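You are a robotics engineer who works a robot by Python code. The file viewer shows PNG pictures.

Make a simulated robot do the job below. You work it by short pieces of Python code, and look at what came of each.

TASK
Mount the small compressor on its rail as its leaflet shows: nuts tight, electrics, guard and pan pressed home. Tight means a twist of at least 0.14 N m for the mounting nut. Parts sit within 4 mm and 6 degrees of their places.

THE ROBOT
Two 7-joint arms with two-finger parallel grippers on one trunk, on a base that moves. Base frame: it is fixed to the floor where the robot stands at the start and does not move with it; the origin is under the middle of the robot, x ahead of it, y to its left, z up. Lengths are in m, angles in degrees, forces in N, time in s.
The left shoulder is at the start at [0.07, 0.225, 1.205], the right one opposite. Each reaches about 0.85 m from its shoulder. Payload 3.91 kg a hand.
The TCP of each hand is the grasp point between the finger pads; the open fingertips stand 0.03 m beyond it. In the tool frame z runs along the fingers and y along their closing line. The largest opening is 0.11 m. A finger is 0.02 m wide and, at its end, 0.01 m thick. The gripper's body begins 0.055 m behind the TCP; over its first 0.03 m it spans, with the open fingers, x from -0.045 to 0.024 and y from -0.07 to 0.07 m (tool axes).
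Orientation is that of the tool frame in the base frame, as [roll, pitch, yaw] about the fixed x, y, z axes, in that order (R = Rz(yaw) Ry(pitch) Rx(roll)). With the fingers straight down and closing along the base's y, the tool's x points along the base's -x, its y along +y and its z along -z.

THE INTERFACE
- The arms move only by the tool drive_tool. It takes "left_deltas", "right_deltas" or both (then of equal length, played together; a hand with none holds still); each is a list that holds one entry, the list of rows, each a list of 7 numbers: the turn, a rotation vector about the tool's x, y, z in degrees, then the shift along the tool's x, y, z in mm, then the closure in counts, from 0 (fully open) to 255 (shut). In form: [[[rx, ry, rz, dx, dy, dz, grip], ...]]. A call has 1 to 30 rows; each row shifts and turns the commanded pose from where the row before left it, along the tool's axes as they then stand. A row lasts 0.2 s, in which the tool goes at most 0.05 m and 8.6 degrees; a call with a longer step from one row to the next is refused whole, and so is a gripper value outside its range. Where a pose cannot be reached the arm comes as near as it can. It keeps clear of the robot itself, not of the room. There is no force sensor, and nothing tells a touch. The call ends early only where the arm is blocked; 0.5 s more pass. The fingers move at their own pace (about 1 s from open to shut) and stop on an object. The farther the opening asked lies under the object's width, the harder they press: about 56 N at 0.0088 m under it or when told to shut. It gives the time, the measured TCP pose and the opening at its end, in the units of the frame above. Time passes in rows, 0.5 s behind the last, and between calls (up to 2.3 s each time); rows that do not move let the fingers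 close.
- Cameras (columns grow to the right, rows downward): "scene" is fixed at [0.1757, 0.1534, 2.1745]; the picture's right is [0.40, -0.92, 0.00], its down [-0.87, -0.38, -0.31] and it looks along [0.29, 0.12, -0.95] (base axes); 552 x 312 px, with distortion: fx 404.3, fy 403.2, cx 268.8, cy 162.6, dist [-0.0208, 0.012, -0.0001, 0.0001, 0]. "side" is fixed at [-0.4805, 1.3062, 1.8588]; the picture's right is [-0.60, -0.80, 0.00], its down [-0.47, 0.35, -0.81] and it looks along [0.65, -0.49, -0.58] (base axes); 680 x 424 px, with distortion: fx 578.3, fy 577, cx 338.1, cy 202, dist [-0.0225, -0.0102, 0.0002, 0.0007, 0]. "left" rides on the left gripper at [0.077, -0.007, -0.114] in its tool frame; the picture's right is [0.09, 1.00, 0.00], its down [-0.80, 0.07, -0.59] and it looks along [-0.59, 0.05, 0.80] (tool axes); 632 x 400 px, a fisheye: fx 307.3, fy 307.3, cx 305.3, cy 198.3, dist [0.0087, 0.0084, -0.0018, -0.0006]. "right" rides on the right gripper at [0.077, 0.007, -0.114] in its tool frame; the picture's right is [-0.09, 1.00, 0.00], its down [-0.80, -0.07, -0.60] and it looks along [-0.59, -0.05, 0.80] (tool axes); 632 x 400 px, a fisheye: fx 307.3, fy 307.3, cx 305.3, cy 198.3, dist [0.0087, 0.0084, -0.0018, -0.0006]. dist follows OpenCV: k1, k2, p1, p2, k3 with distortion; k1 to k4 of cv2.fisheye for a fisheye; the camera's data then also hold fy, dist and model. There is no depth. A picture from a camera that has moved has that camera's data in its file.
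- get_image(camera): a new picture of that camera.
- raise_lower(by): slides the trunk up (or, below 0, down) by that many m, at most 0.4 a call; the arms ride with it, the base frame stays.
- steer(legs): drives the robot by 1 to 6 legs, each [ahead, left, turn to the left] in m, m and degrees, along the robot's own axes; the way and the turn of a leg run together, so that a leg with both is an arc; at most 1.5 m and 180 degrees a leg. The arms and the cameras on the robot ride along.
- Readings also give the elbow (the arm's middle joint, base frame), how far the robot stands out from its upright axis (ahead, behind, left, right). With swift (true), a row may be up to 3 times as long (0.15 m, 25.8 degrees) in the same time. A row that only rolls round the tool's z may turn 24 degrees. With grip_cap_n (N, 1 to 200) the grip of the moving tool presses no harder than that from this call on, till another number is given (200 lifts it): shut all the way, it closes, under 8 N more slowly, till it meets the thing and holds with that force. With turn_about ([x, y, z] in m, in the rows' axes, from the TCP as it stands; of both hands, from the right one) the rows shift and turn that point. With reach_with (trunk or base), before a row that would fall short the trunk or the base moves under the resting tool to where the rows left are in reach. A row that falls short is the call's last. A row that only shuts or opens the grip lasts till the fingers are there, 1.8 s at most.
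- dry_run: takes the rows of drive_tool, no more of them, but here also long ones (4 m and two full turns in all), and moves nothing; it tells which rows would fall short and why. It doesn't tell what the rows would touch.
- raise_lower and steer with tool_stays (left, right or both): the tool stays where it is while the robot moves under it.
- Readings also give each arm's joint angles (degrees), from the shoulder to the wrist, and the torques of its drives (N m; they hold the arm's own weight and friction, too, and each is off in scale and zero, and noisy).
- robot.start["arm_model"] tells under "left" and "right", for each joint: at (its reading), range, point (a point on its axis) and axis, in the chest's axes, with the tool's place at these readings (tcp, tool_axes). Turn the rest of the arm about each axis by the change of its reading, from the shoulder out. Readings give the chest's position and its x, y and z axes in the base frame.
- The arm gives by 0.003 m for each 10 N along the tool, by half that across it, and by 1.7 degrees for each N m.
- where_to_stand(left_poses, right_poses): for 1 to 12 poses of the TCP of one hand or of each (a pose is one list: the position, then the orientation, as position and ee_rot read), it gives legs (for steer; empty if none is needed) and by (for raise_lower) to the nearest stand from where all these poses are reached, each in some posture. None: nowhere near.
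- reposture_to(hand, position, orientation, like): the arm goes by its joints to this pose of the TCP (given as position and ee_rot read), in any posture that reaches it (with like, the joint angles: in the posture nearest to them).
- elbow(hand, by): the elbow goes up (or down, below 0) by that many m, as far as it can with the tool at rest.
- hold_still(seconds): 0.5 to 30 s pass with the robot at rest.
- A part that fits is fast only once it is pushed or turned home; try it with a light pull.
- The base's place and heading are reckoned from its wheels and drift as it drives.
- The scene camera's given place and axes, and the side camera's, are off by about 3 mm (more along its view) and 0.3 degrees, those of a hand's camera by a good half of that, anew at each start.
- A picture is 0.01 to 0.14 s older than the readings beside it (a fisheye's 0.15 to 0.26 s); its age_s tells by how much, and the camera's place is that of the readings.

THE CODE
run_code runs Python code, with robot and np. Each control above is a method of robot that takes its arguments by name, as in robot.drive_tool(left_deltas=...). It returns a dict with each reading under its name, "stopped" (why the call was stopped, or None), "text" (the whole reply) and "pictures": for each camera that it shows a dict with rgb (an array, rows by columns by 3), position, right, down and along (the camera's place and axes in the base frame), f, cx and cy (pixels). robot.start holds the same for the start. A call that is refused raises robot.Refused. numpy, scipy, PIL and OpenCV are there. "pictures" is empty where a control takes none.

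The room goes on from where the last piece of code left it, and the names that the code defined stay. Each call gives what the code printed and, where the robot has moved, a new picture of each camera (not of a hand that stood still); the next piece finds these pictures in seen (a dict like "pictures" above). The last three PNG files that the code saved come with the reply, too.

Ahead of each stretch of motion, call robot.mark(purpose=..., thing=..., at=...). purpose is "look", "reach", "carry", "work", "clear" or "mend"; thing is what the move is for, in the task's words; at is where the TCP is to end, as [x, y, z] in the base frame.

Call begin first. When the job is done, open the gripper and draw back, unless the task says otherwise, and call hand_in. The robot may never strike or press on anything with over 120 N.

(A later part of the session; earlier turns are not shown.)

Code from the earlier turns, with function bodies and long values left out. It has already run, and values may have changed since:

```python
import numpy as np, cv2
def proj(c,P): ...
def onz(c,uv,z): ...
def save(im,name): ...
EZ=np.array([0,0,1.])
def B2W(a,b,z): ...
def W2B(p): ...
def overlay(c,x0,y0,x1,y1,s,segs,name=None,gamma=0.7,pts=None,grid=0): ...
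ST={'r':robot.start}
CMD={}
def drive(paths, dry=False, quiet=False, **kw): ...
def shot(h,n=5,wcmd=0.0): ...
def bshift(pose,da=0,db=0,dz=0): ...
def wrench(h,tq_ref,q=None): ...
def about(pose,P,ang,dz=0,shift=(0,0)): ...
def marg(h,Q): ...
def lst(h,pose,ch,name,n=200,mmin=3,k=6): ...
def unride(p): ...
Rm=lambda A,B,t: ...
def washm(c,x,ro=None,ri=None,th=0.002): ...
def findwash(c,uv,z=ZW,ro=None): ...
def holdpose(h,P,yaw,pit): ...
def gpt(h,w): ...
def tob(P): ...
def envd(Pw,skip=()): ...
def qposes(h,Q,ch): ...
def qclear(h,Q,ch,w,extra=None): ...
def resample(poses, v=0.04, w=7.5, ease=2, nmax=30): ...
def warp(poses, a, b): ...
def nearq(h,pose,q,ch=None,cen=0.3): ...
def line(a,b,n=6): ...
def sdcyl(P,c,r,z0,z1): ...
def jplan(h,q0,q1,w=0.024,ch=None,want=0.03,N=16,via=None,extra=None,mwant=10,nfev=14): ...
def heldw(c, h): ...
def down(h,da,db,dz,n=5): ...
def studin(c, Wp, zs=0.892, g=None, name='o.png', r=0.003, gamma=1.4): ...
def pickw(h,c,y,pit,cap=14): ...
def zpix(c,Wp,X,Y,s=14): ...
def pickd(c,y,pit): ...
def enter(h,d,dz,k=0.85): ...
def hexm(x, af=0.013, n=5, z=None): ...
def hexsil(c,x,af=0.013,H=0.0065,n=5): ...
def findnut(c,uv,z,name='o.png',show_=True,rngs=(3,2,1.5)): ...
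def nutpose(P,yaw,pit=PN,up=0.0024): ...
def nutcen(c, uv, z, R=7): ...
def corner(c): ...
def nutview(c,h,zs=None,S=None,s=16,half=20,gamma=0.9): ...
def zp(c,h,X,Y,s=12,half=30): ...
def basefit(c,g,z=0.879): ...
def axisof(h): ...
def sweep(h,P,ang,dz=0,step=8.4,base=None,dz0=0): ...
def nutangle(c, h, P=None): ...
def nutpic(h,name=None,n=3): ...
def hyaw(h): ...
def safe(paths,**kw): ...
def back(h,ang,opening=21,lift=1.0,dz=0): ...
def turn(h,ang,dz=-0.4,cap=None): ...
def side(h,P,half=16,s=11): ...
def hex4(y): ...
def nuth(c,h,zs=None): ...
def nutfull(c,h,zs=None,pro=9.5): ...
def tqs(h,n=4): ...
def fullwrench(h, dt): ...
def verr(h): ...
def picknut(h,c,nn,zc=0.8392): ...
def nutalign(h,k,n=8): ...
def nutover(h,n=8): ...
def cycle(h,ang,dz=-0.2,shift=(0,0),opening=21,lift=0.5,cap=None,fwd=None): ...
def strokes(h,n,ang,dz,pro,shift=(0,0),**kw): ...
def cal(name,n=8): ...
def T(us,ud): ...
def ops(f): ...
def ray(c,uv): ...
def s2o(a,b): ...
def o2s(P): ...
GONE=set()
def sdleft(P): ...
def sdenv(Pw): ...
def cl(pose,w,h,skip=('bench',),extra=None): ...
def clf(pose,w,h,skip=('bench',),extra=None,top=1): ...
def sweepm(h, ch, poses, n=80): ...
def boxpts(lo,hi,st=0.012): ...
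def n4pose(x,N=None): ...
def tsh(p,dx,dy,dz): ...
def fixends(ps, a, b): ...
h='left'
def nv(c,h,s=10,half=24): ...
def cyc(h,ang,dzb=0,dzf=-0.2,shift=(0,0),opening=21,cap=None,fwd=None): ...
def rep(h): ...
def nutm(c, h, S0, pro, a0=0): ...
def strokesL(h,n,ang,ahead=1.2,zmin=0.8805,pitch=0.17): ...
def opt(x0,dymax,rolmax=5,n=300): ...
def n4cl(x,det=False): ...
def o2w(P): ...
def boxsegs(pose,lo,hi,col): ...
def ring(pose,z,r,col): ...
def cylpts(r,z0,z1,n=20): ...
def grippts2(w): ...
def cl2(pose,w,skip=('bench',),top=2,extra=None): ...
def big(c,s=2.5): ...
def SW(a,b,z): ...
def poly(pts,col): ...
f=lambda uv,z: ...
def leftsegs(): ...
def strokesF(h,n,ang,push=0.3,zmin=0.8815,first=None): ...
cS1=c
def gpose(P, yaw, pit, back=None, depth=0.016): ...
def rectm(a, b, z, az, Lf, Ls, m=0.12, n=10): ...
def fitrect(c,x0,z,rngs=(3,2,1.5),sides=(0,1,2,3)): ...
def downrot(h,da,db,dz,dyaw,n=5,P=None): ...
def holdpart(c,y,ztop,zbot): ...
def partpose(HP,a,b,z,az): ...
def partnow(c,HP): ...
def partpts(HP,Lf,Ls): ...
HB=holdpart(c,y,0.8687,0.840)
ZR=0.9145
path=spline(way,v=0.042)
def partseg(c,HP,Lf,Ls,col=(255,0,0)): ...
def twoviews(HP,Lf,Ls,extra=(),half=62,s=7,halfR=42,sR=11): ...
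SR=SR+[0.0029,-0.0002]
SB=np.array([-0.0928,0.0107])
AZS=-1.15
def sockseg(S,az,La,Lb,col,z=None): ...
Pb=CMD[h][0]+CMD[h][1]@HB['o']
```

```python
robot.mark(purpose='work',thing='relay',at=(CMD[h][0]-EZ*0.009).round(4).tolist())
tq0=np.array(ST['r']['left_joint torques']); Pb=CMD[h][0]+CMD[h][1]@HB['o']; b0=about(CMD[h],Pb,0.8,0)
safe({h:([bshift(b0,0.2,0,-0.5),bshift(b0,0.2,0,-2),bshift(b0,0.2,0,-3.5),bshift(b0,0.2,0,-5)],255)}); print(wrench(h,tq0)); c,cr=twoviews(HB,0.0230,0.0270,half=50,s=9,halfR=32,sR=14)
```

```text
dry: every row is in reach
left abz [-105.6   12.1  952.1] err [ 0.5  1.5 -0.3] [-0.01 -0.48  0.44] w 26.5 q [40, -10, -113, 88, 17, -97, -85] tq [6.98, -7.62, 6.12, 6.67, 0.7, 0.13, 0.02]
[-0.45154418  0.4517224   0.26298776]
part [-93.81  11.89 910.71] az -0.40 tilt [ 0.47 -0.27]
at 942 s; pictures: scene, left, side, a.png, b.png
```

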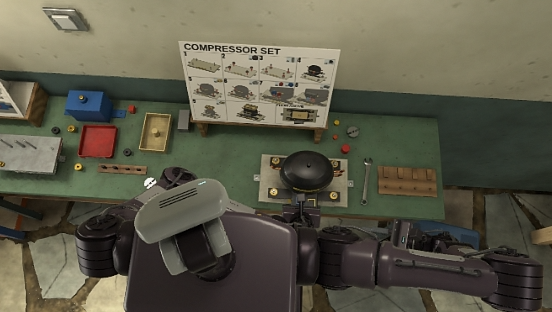

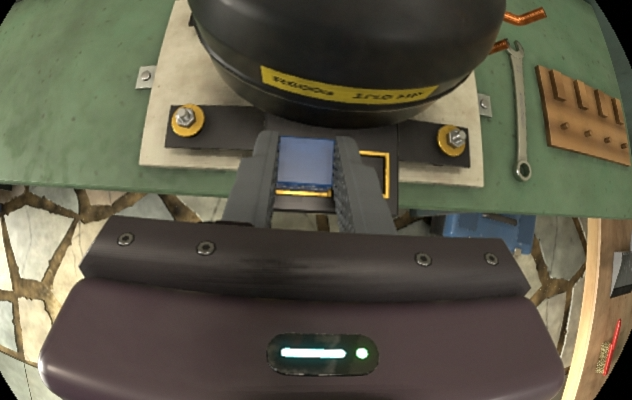

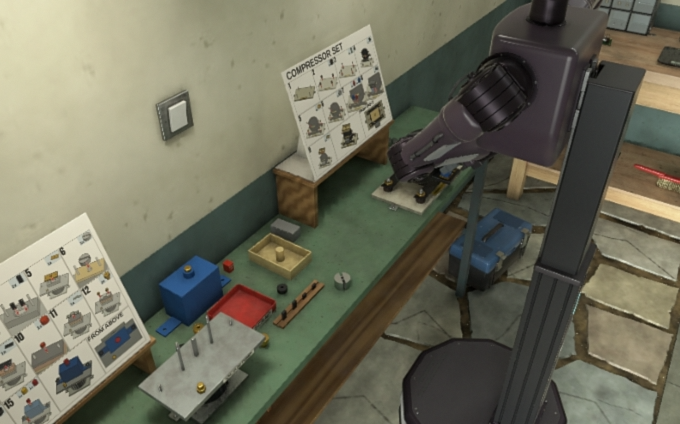

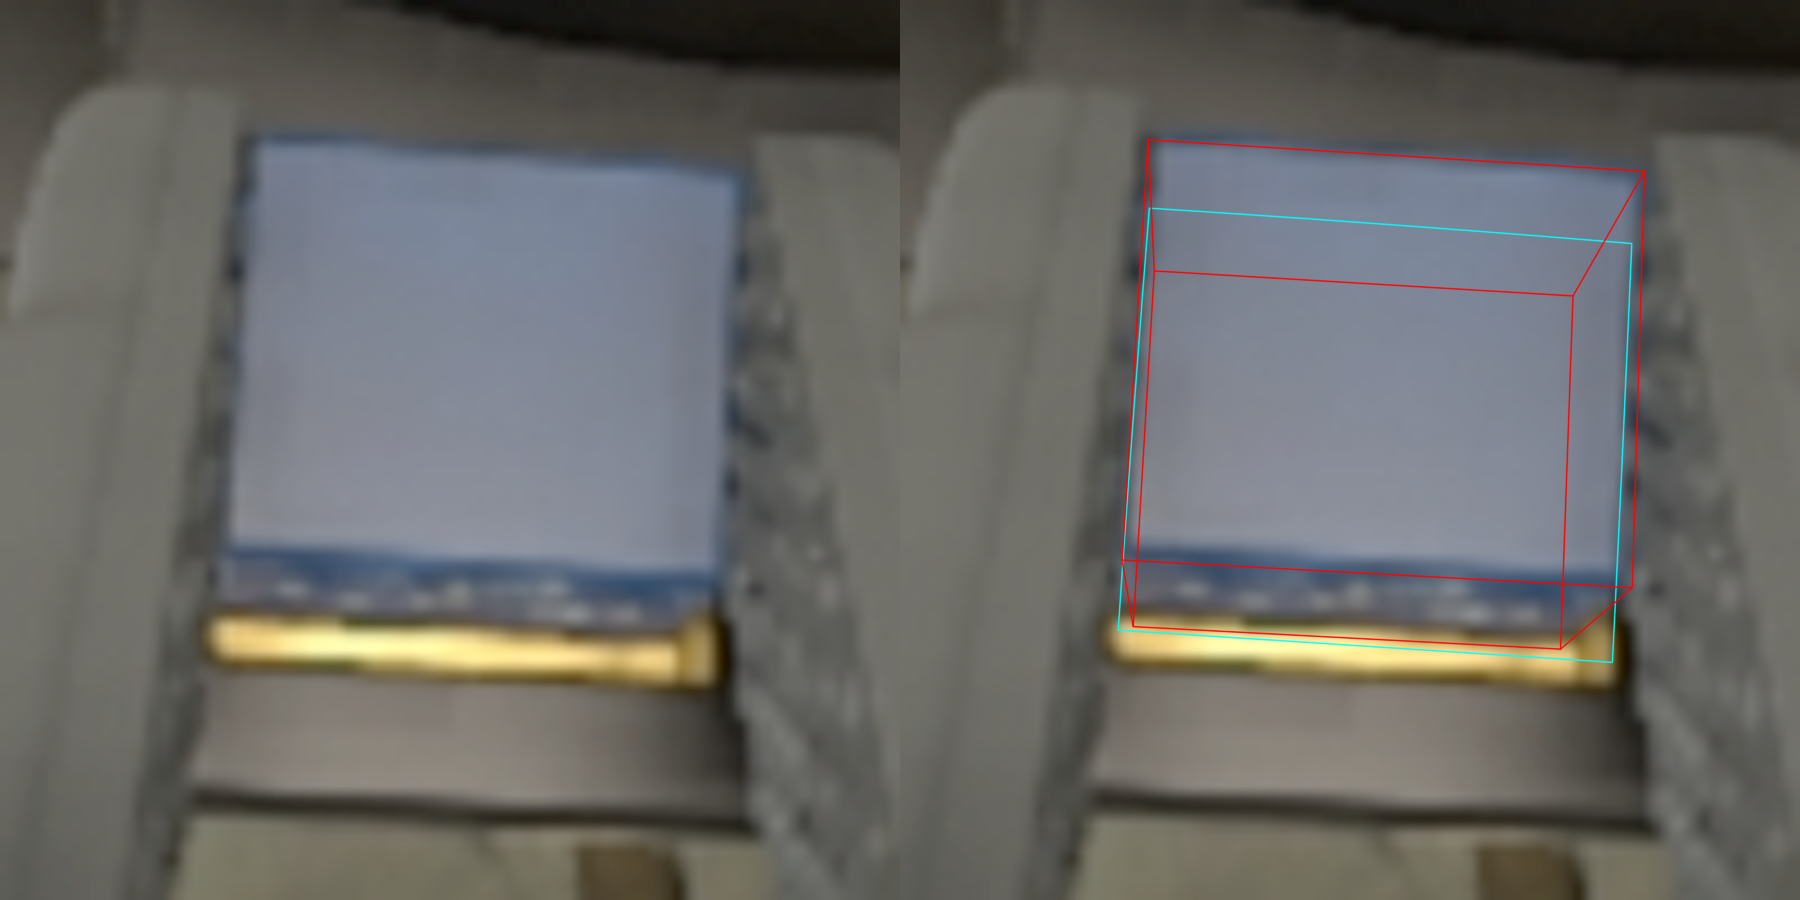

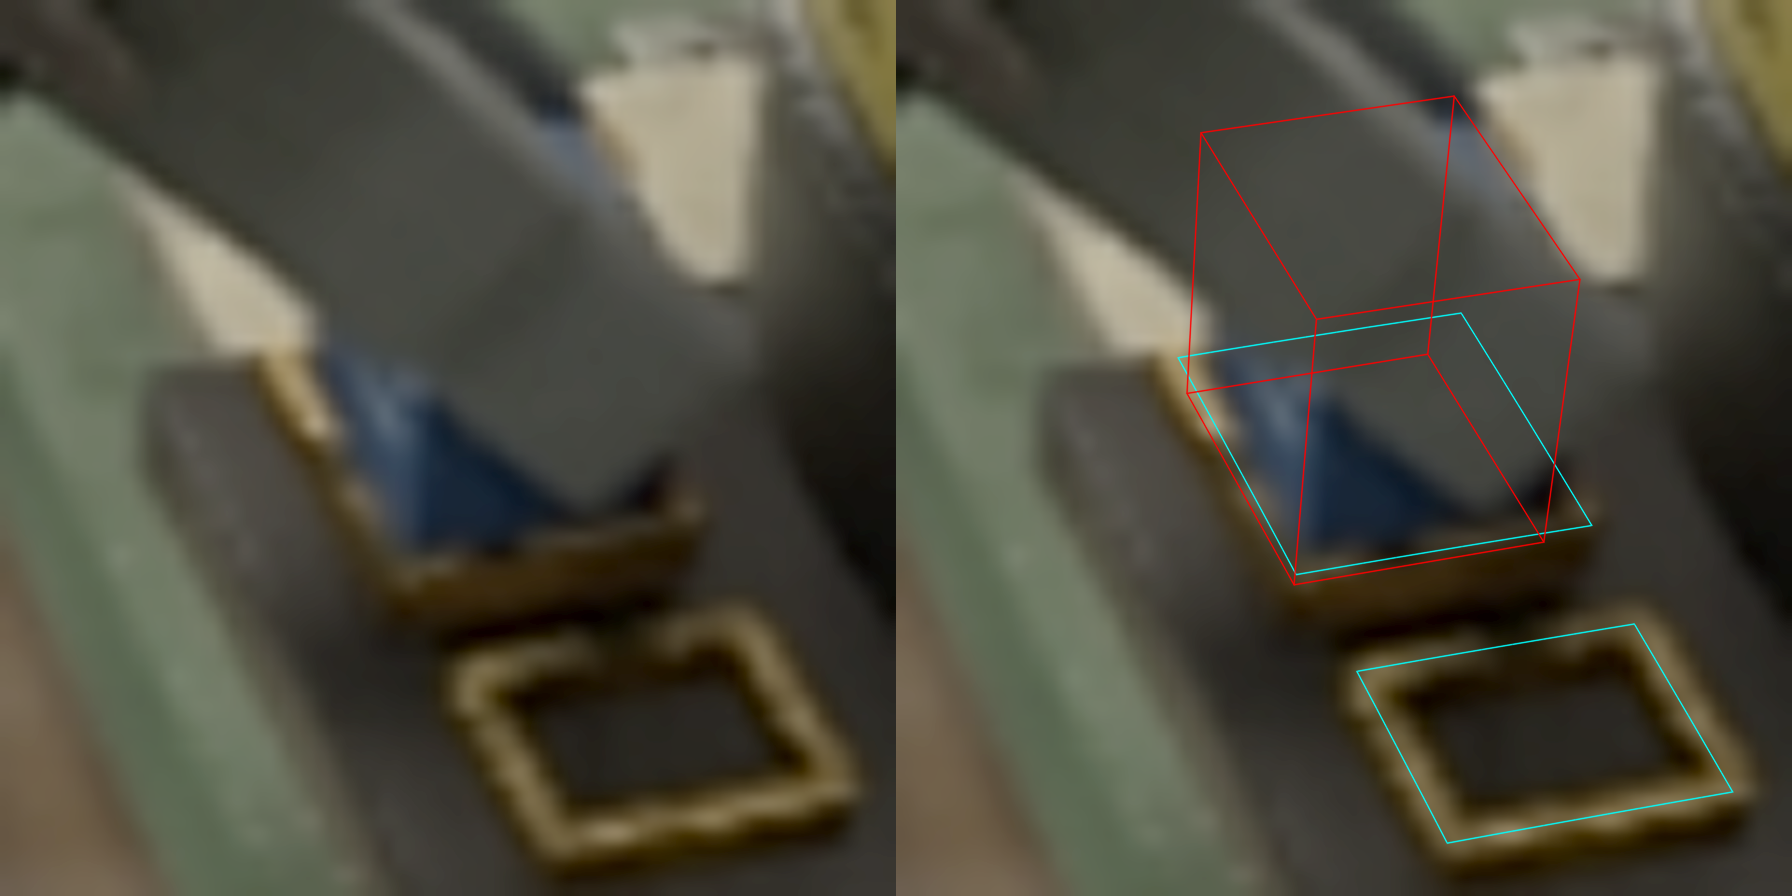

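```python
def push(h,dz,HP,n=3,da=0,db=0):
    safe({h:([bshift(CMD[h],da*(i+1)/n,db*(i+1)/n,dz*(i+1)/n) for i in range(n)],255)}); c=shot(h,n=3); P=partnow(c,HP); cm=W2B(CMD[h][0]+CMD[h][1]@HP['o'])
    print('    part',(P[0]*1000).round(1),'aim z %.1f'%(cm[2]*1000),'az %.1f tilt'%P[1],P[2].round(1),'F',wrench(h,tq0).round(1)); return c
c=push(h,-6,HB); c=push(h,-3,HB,n=2)
```

```text
dry: every row is in reach
left abz [-106.5   10.9  951.5] err [-0.4  0.2  5.1] [0.02 0.12 0.51] w 26.5 q [40, -10, -114, 87, 17, -97, -84] tq [3.76, -6.67, 4.95, 5.04, 0.38, 1.43, 0.15]
    part [-93.9  11.  909.5] aim z 904.6 az -0.3 tilt [-0.1 -0.4] F [ -0.7  -5.9 -12. ]
dry: every row is in reach
left abz [-106.6   10.9  951.4] err [-0.5  0.3  8. ] [0.09 0.12 0.44] w 26.5 q [40, -10, -114, 87, 17, -97, -84] tq [1.37, -5.38, 1.84, 3.56, 0.11, 1.52, 0.33]
    part [-94.   11.  909.4] aim z 901.6 az -0.3 tilt [-0.1 -0.4] F [ -2.7  -7.4 -21.4]
at 943 s; pictures: scene, side
```

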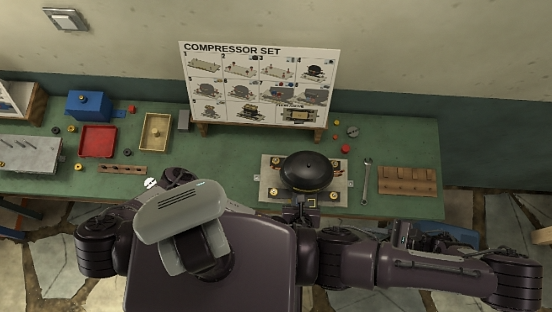

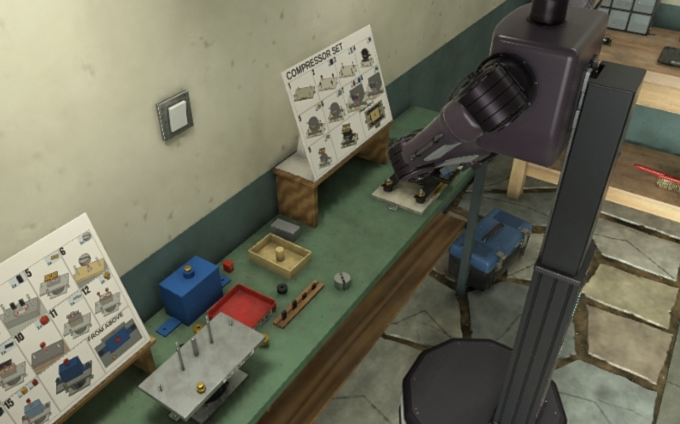

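```python
for top,bot in [((481.7,152.7),(476,153.6)),((444.7,107),(441.2,111.5)),((519,104.3),(513.3,105.7)),((488.7,65.5),(484.8,69.7))]:
    P=onz(cS1,top,0.9145); hs=np.arange(0,0.012,0.0001); e=np.linalg.norm(proj(cS1,P-hs[:,None]*EZ)-bot,axis=1); print('wall %.1f mm'%(hs[e.argmin()]*1000),e.min().round(2))
c,cr=twoviews(HB,0.0230,0.0270,half=50,s=9,halfR=32,sR=14)
```

```text
wall 4.8 mm 1.09
wall 4.8 mm 1.58
wall 4.7 mm 1.36
wall 4.6 mm 0.93
part [-93.99  10.98 909.42] az -0.28 tilt [-0.11 -0.38]
at 943 s; pictures: a.png, b.png
```

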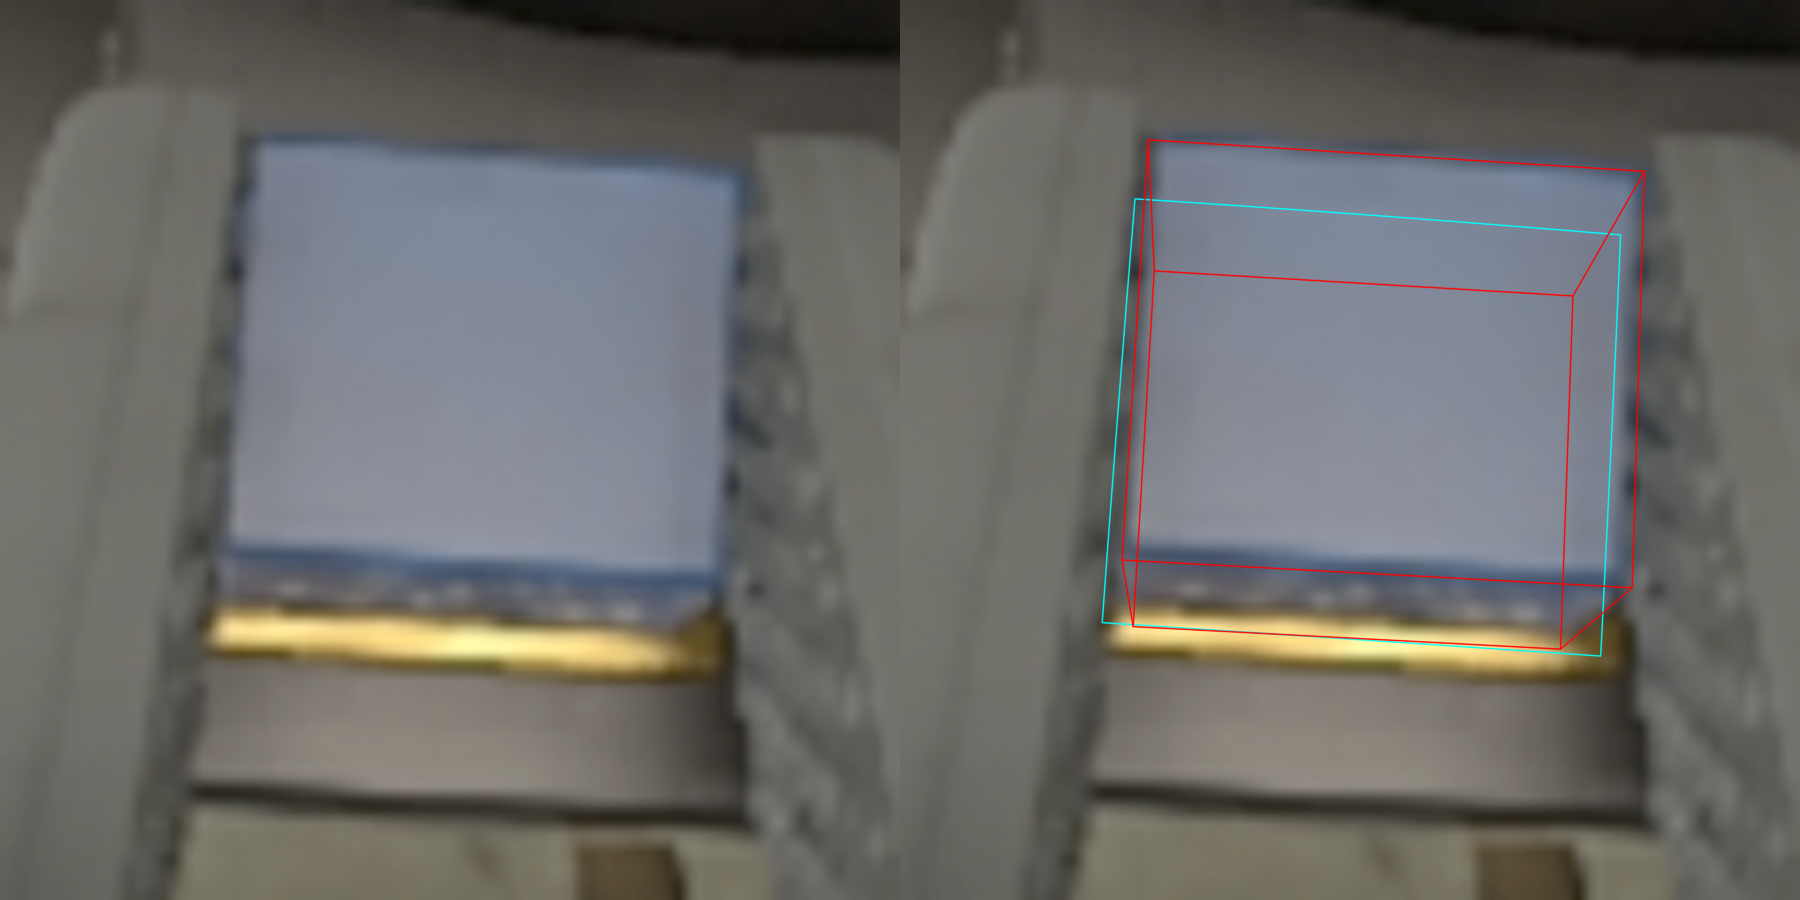

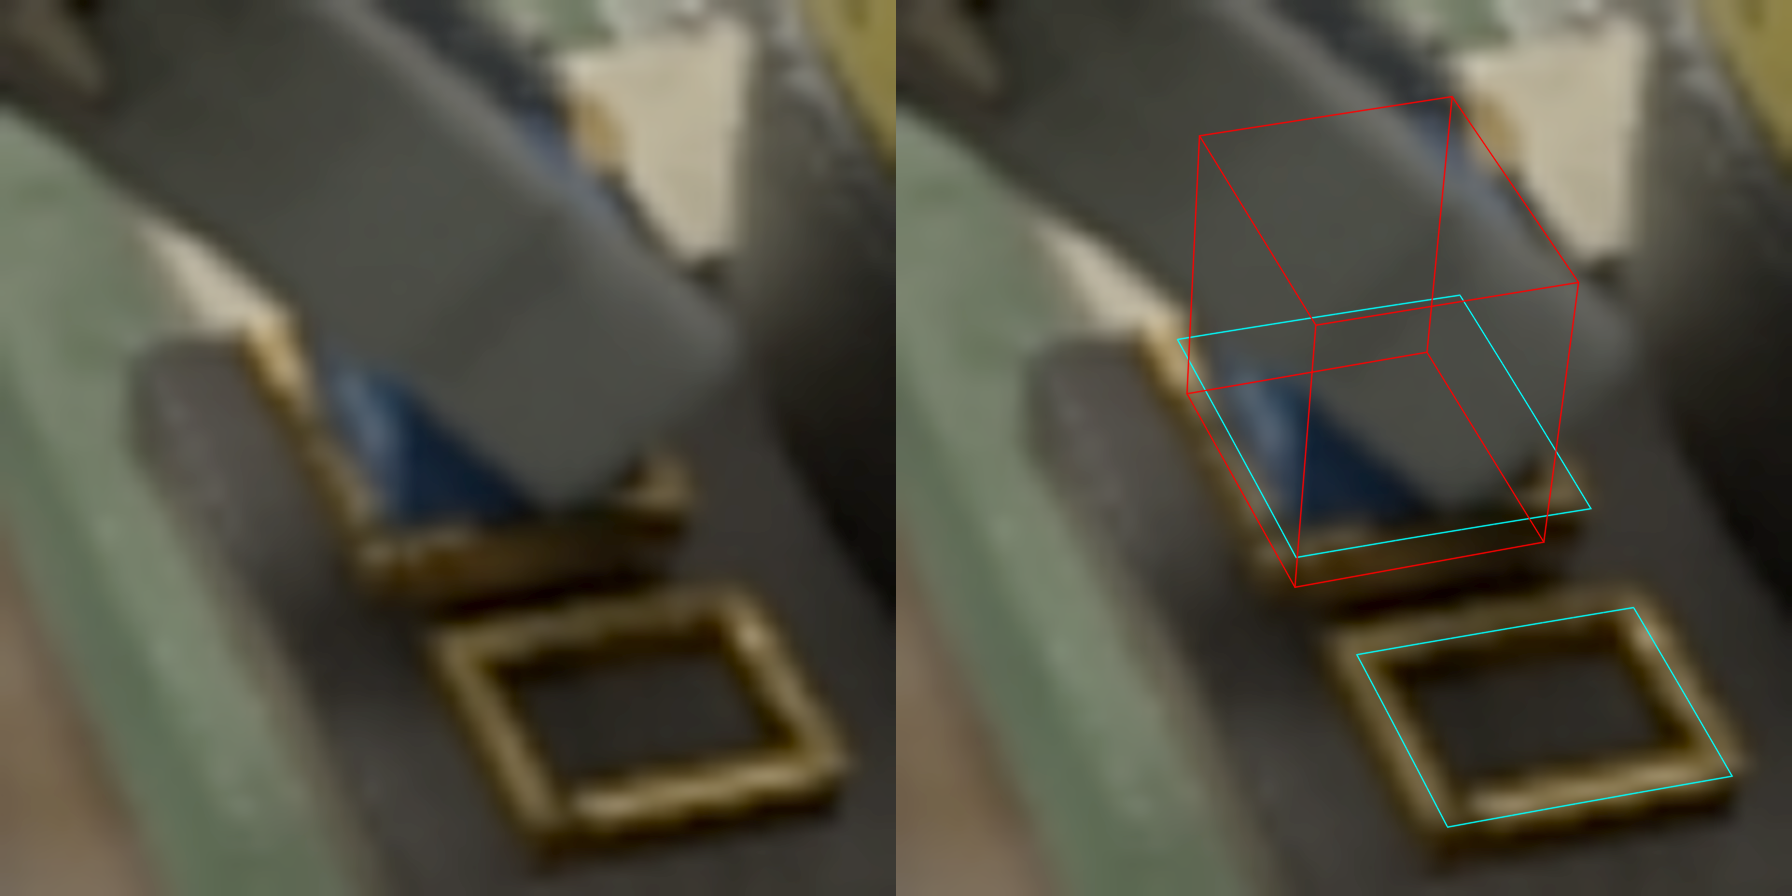

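```python
c=push(h,10.8,HB,n=4)
```

```text
dry: every row is in reach
left abz [-105.9   11.6  954.1] err [ 0.2  1.  -0.1] [-0.11 -0.18  0.21] w 26.5 q [40, -10, -113, 88, 17, -97, -84] tq [7.38, -8.75, 6.45, 6.95, 0.76, 0.39, 0.04]
    part [-93.7  11.  912.5] aim z 912.4 az -0.2 tilt [ 0.2 -0.1] F [-0.1 -1.4  1.1]
at 945 s; pictures: scene, left, side
```

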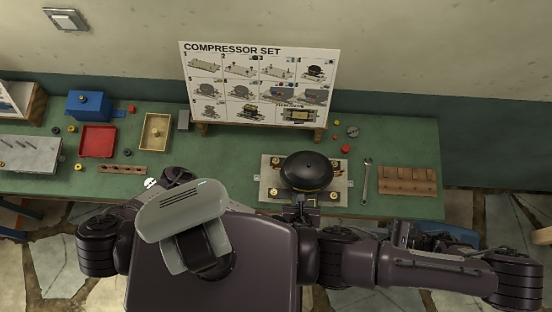

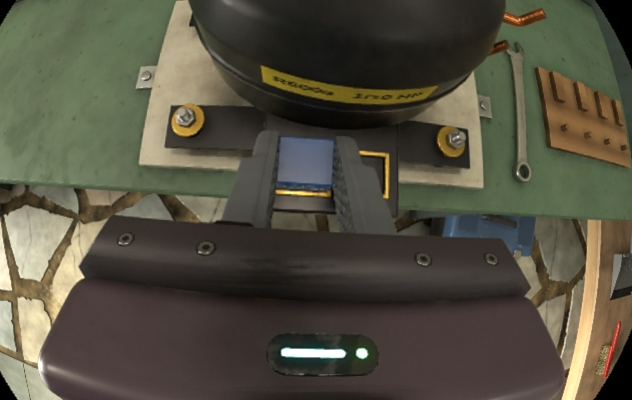

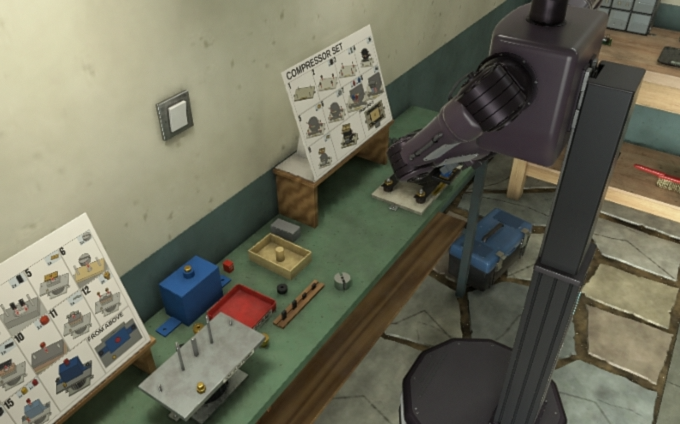

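```python
c,cr=twoviews(HB,0.0230,0.0270,half=50,s=9,halfR=32,sR=14)
```

```text
part [-93.71  11.   912.52] az -0.23 tilt [ 0.2  -0.07]
at 945 s; pictures: a.png, b.png
```

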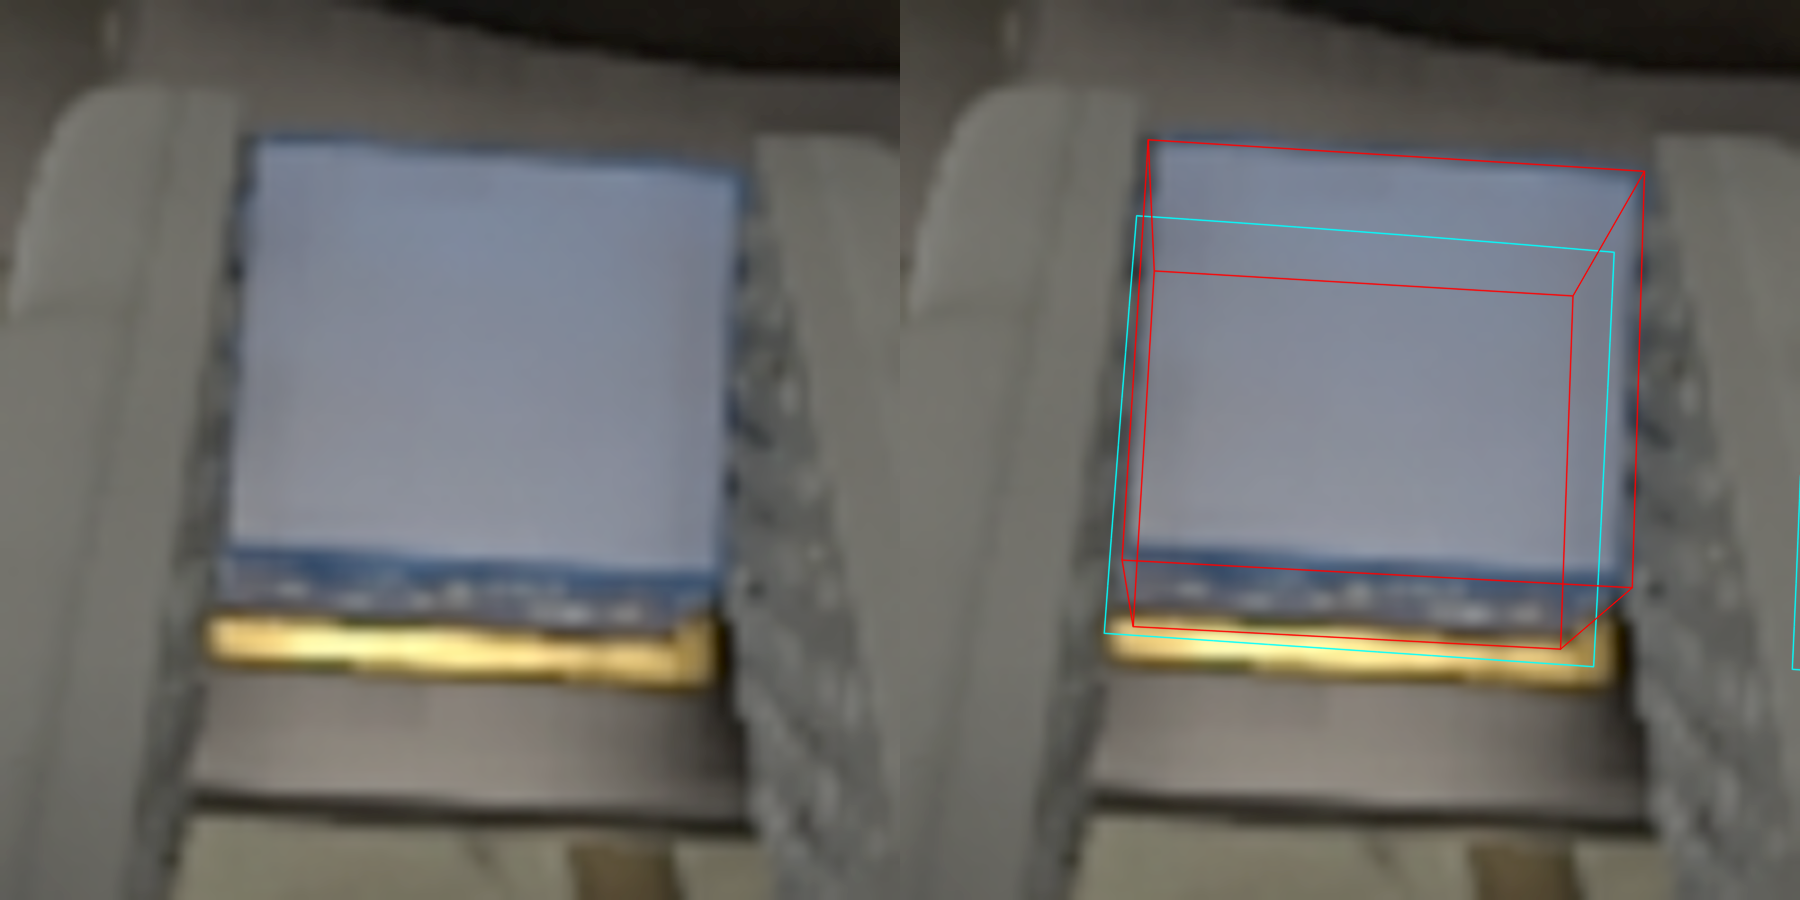

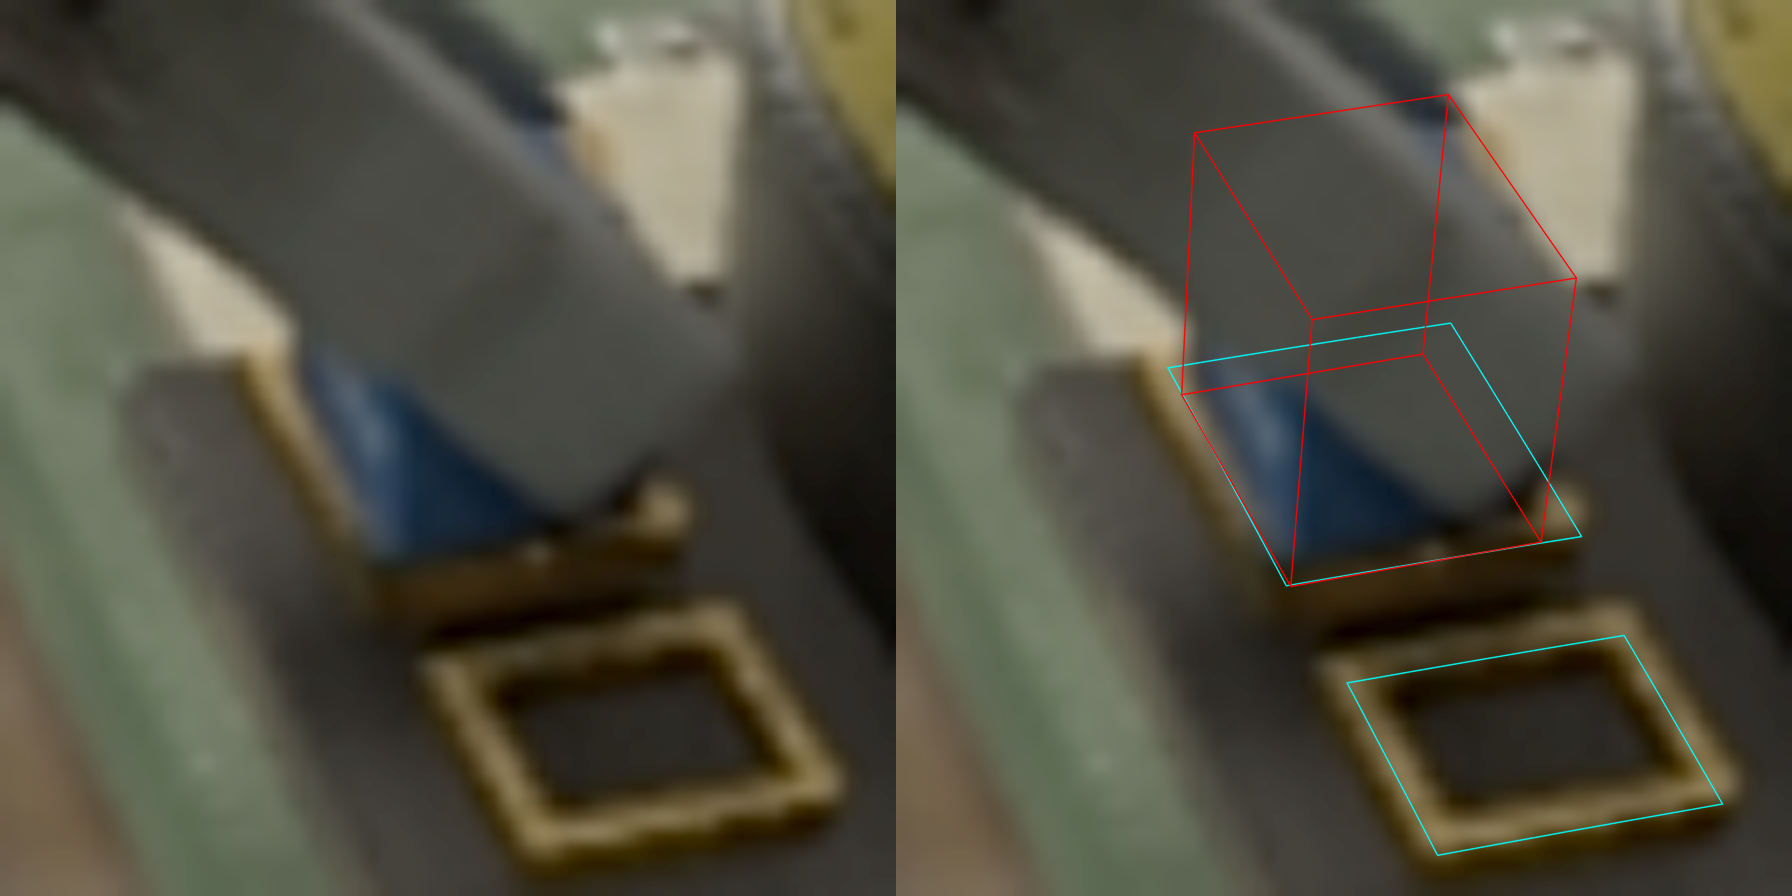

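```python
c=push(h,2.5,HB,n=2); c,cr=twoviews(HB,0.0230,0.0270,half=50,s=9,halfR=32,sR=14)
```

```text
dry: every row is in reach
left abz [-106.4   10.4  956.5] err [-0.3 -0.2 -0.2] [-0.24 -0.28  0.14] w 26.5 q [41, -10, -113, 89, 17, -97, -84] tq [7.24, -7.39, 6.25, 6.54, 0.67, -0.12, -0.02]
    part [-93.6  10.4 914.9] aim z 914.9 az -0.3 tilt [0.2 0.1] F [-0.1  1.3  0.9]
part [-93.57  10.38 914.88] az -0.34 tilt [0.24 0.08]
at 946 s; pictures: scene, side, a.png, b.png
```

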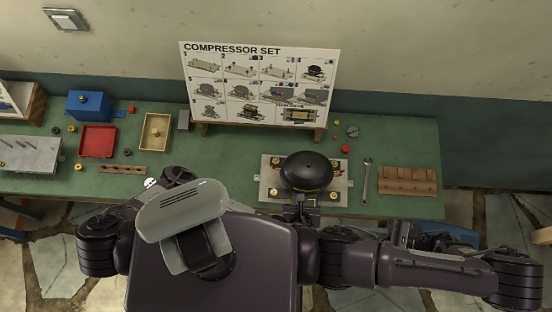

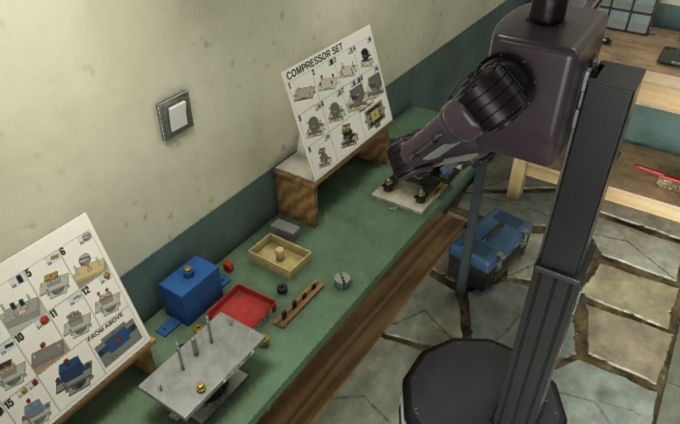

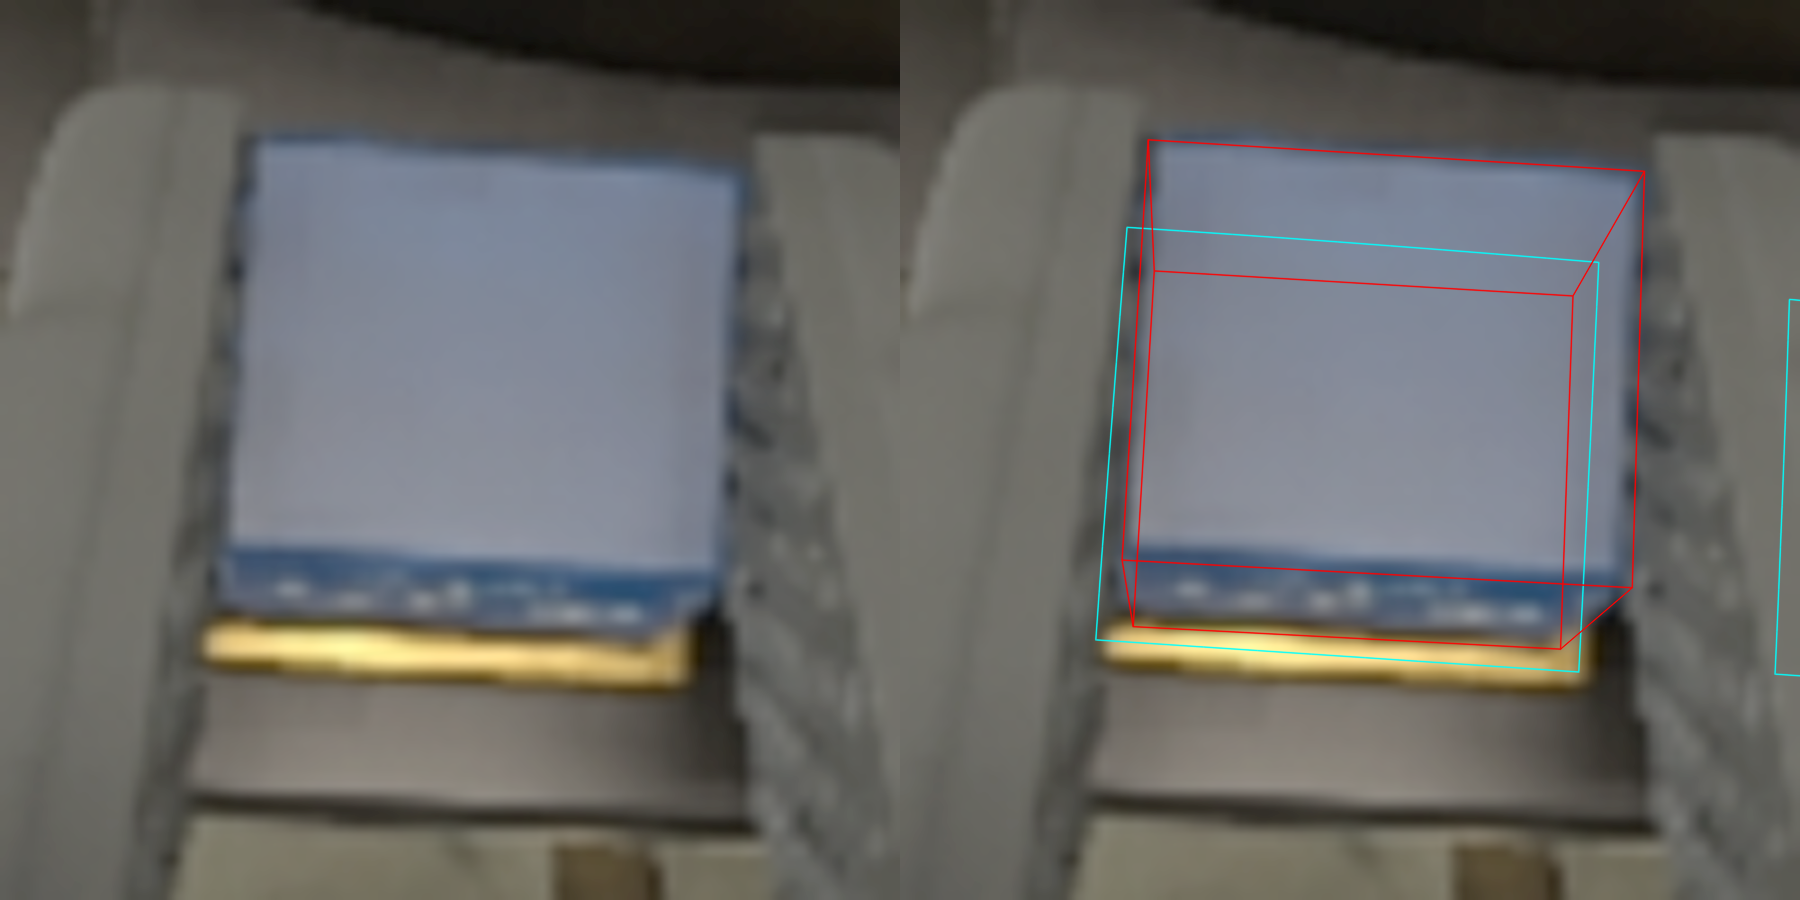

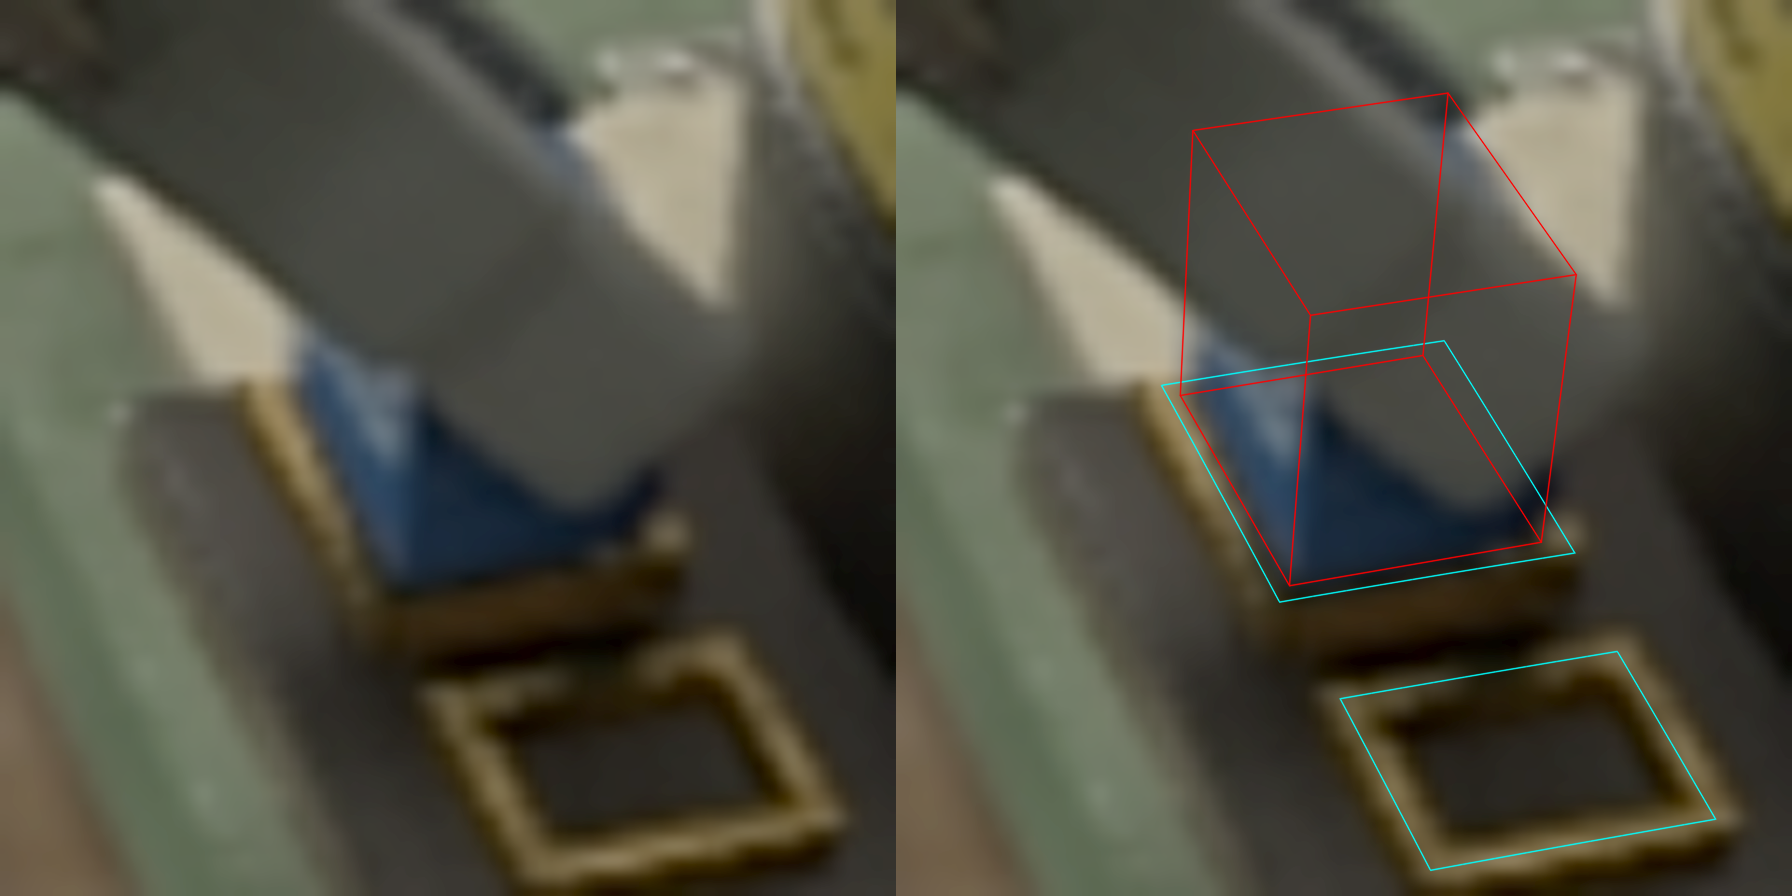

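```python
robot.mark(purpose='work',thing='relay',at=(CMD[h][0]-EZ*0.006).round(4).tolist())
safe({h:([bshift(CMD[h],0.1,0.2,4),bshift(CMD[h],0.2,0.5,9),bshift(CMD[h],0.3,0.6,10),bshift(CMD[h],0.3,0.6,6),bshift(CMD[h],0.3,0.6,2),bshift(CMD[h],0.3,0.6,0.8)],255)})
tq0=np.array(ST['r']['left_joint torques']); c,cr=twoviews(HB,0.0230,0.0270,half=50,s=9,halfR=32,sR=14)
```

```text
dry: every row is in reach
left abz [-103.7   11.3  956.7] err [ 2.1  0.1 -0.8] [-0.24 -0.28  0.14] w 26.5 q [41, -9, -113, 89, 16, -97, -84] tq [6.41, -7.65, 6.45, 6.46, 0.57, -0.08, -0.05]
part [-92.23  10.82 915.75] az -0.33 tilt [0.2  0.08]
at 947 s; pictures: scene, side, a.png, b.png
```

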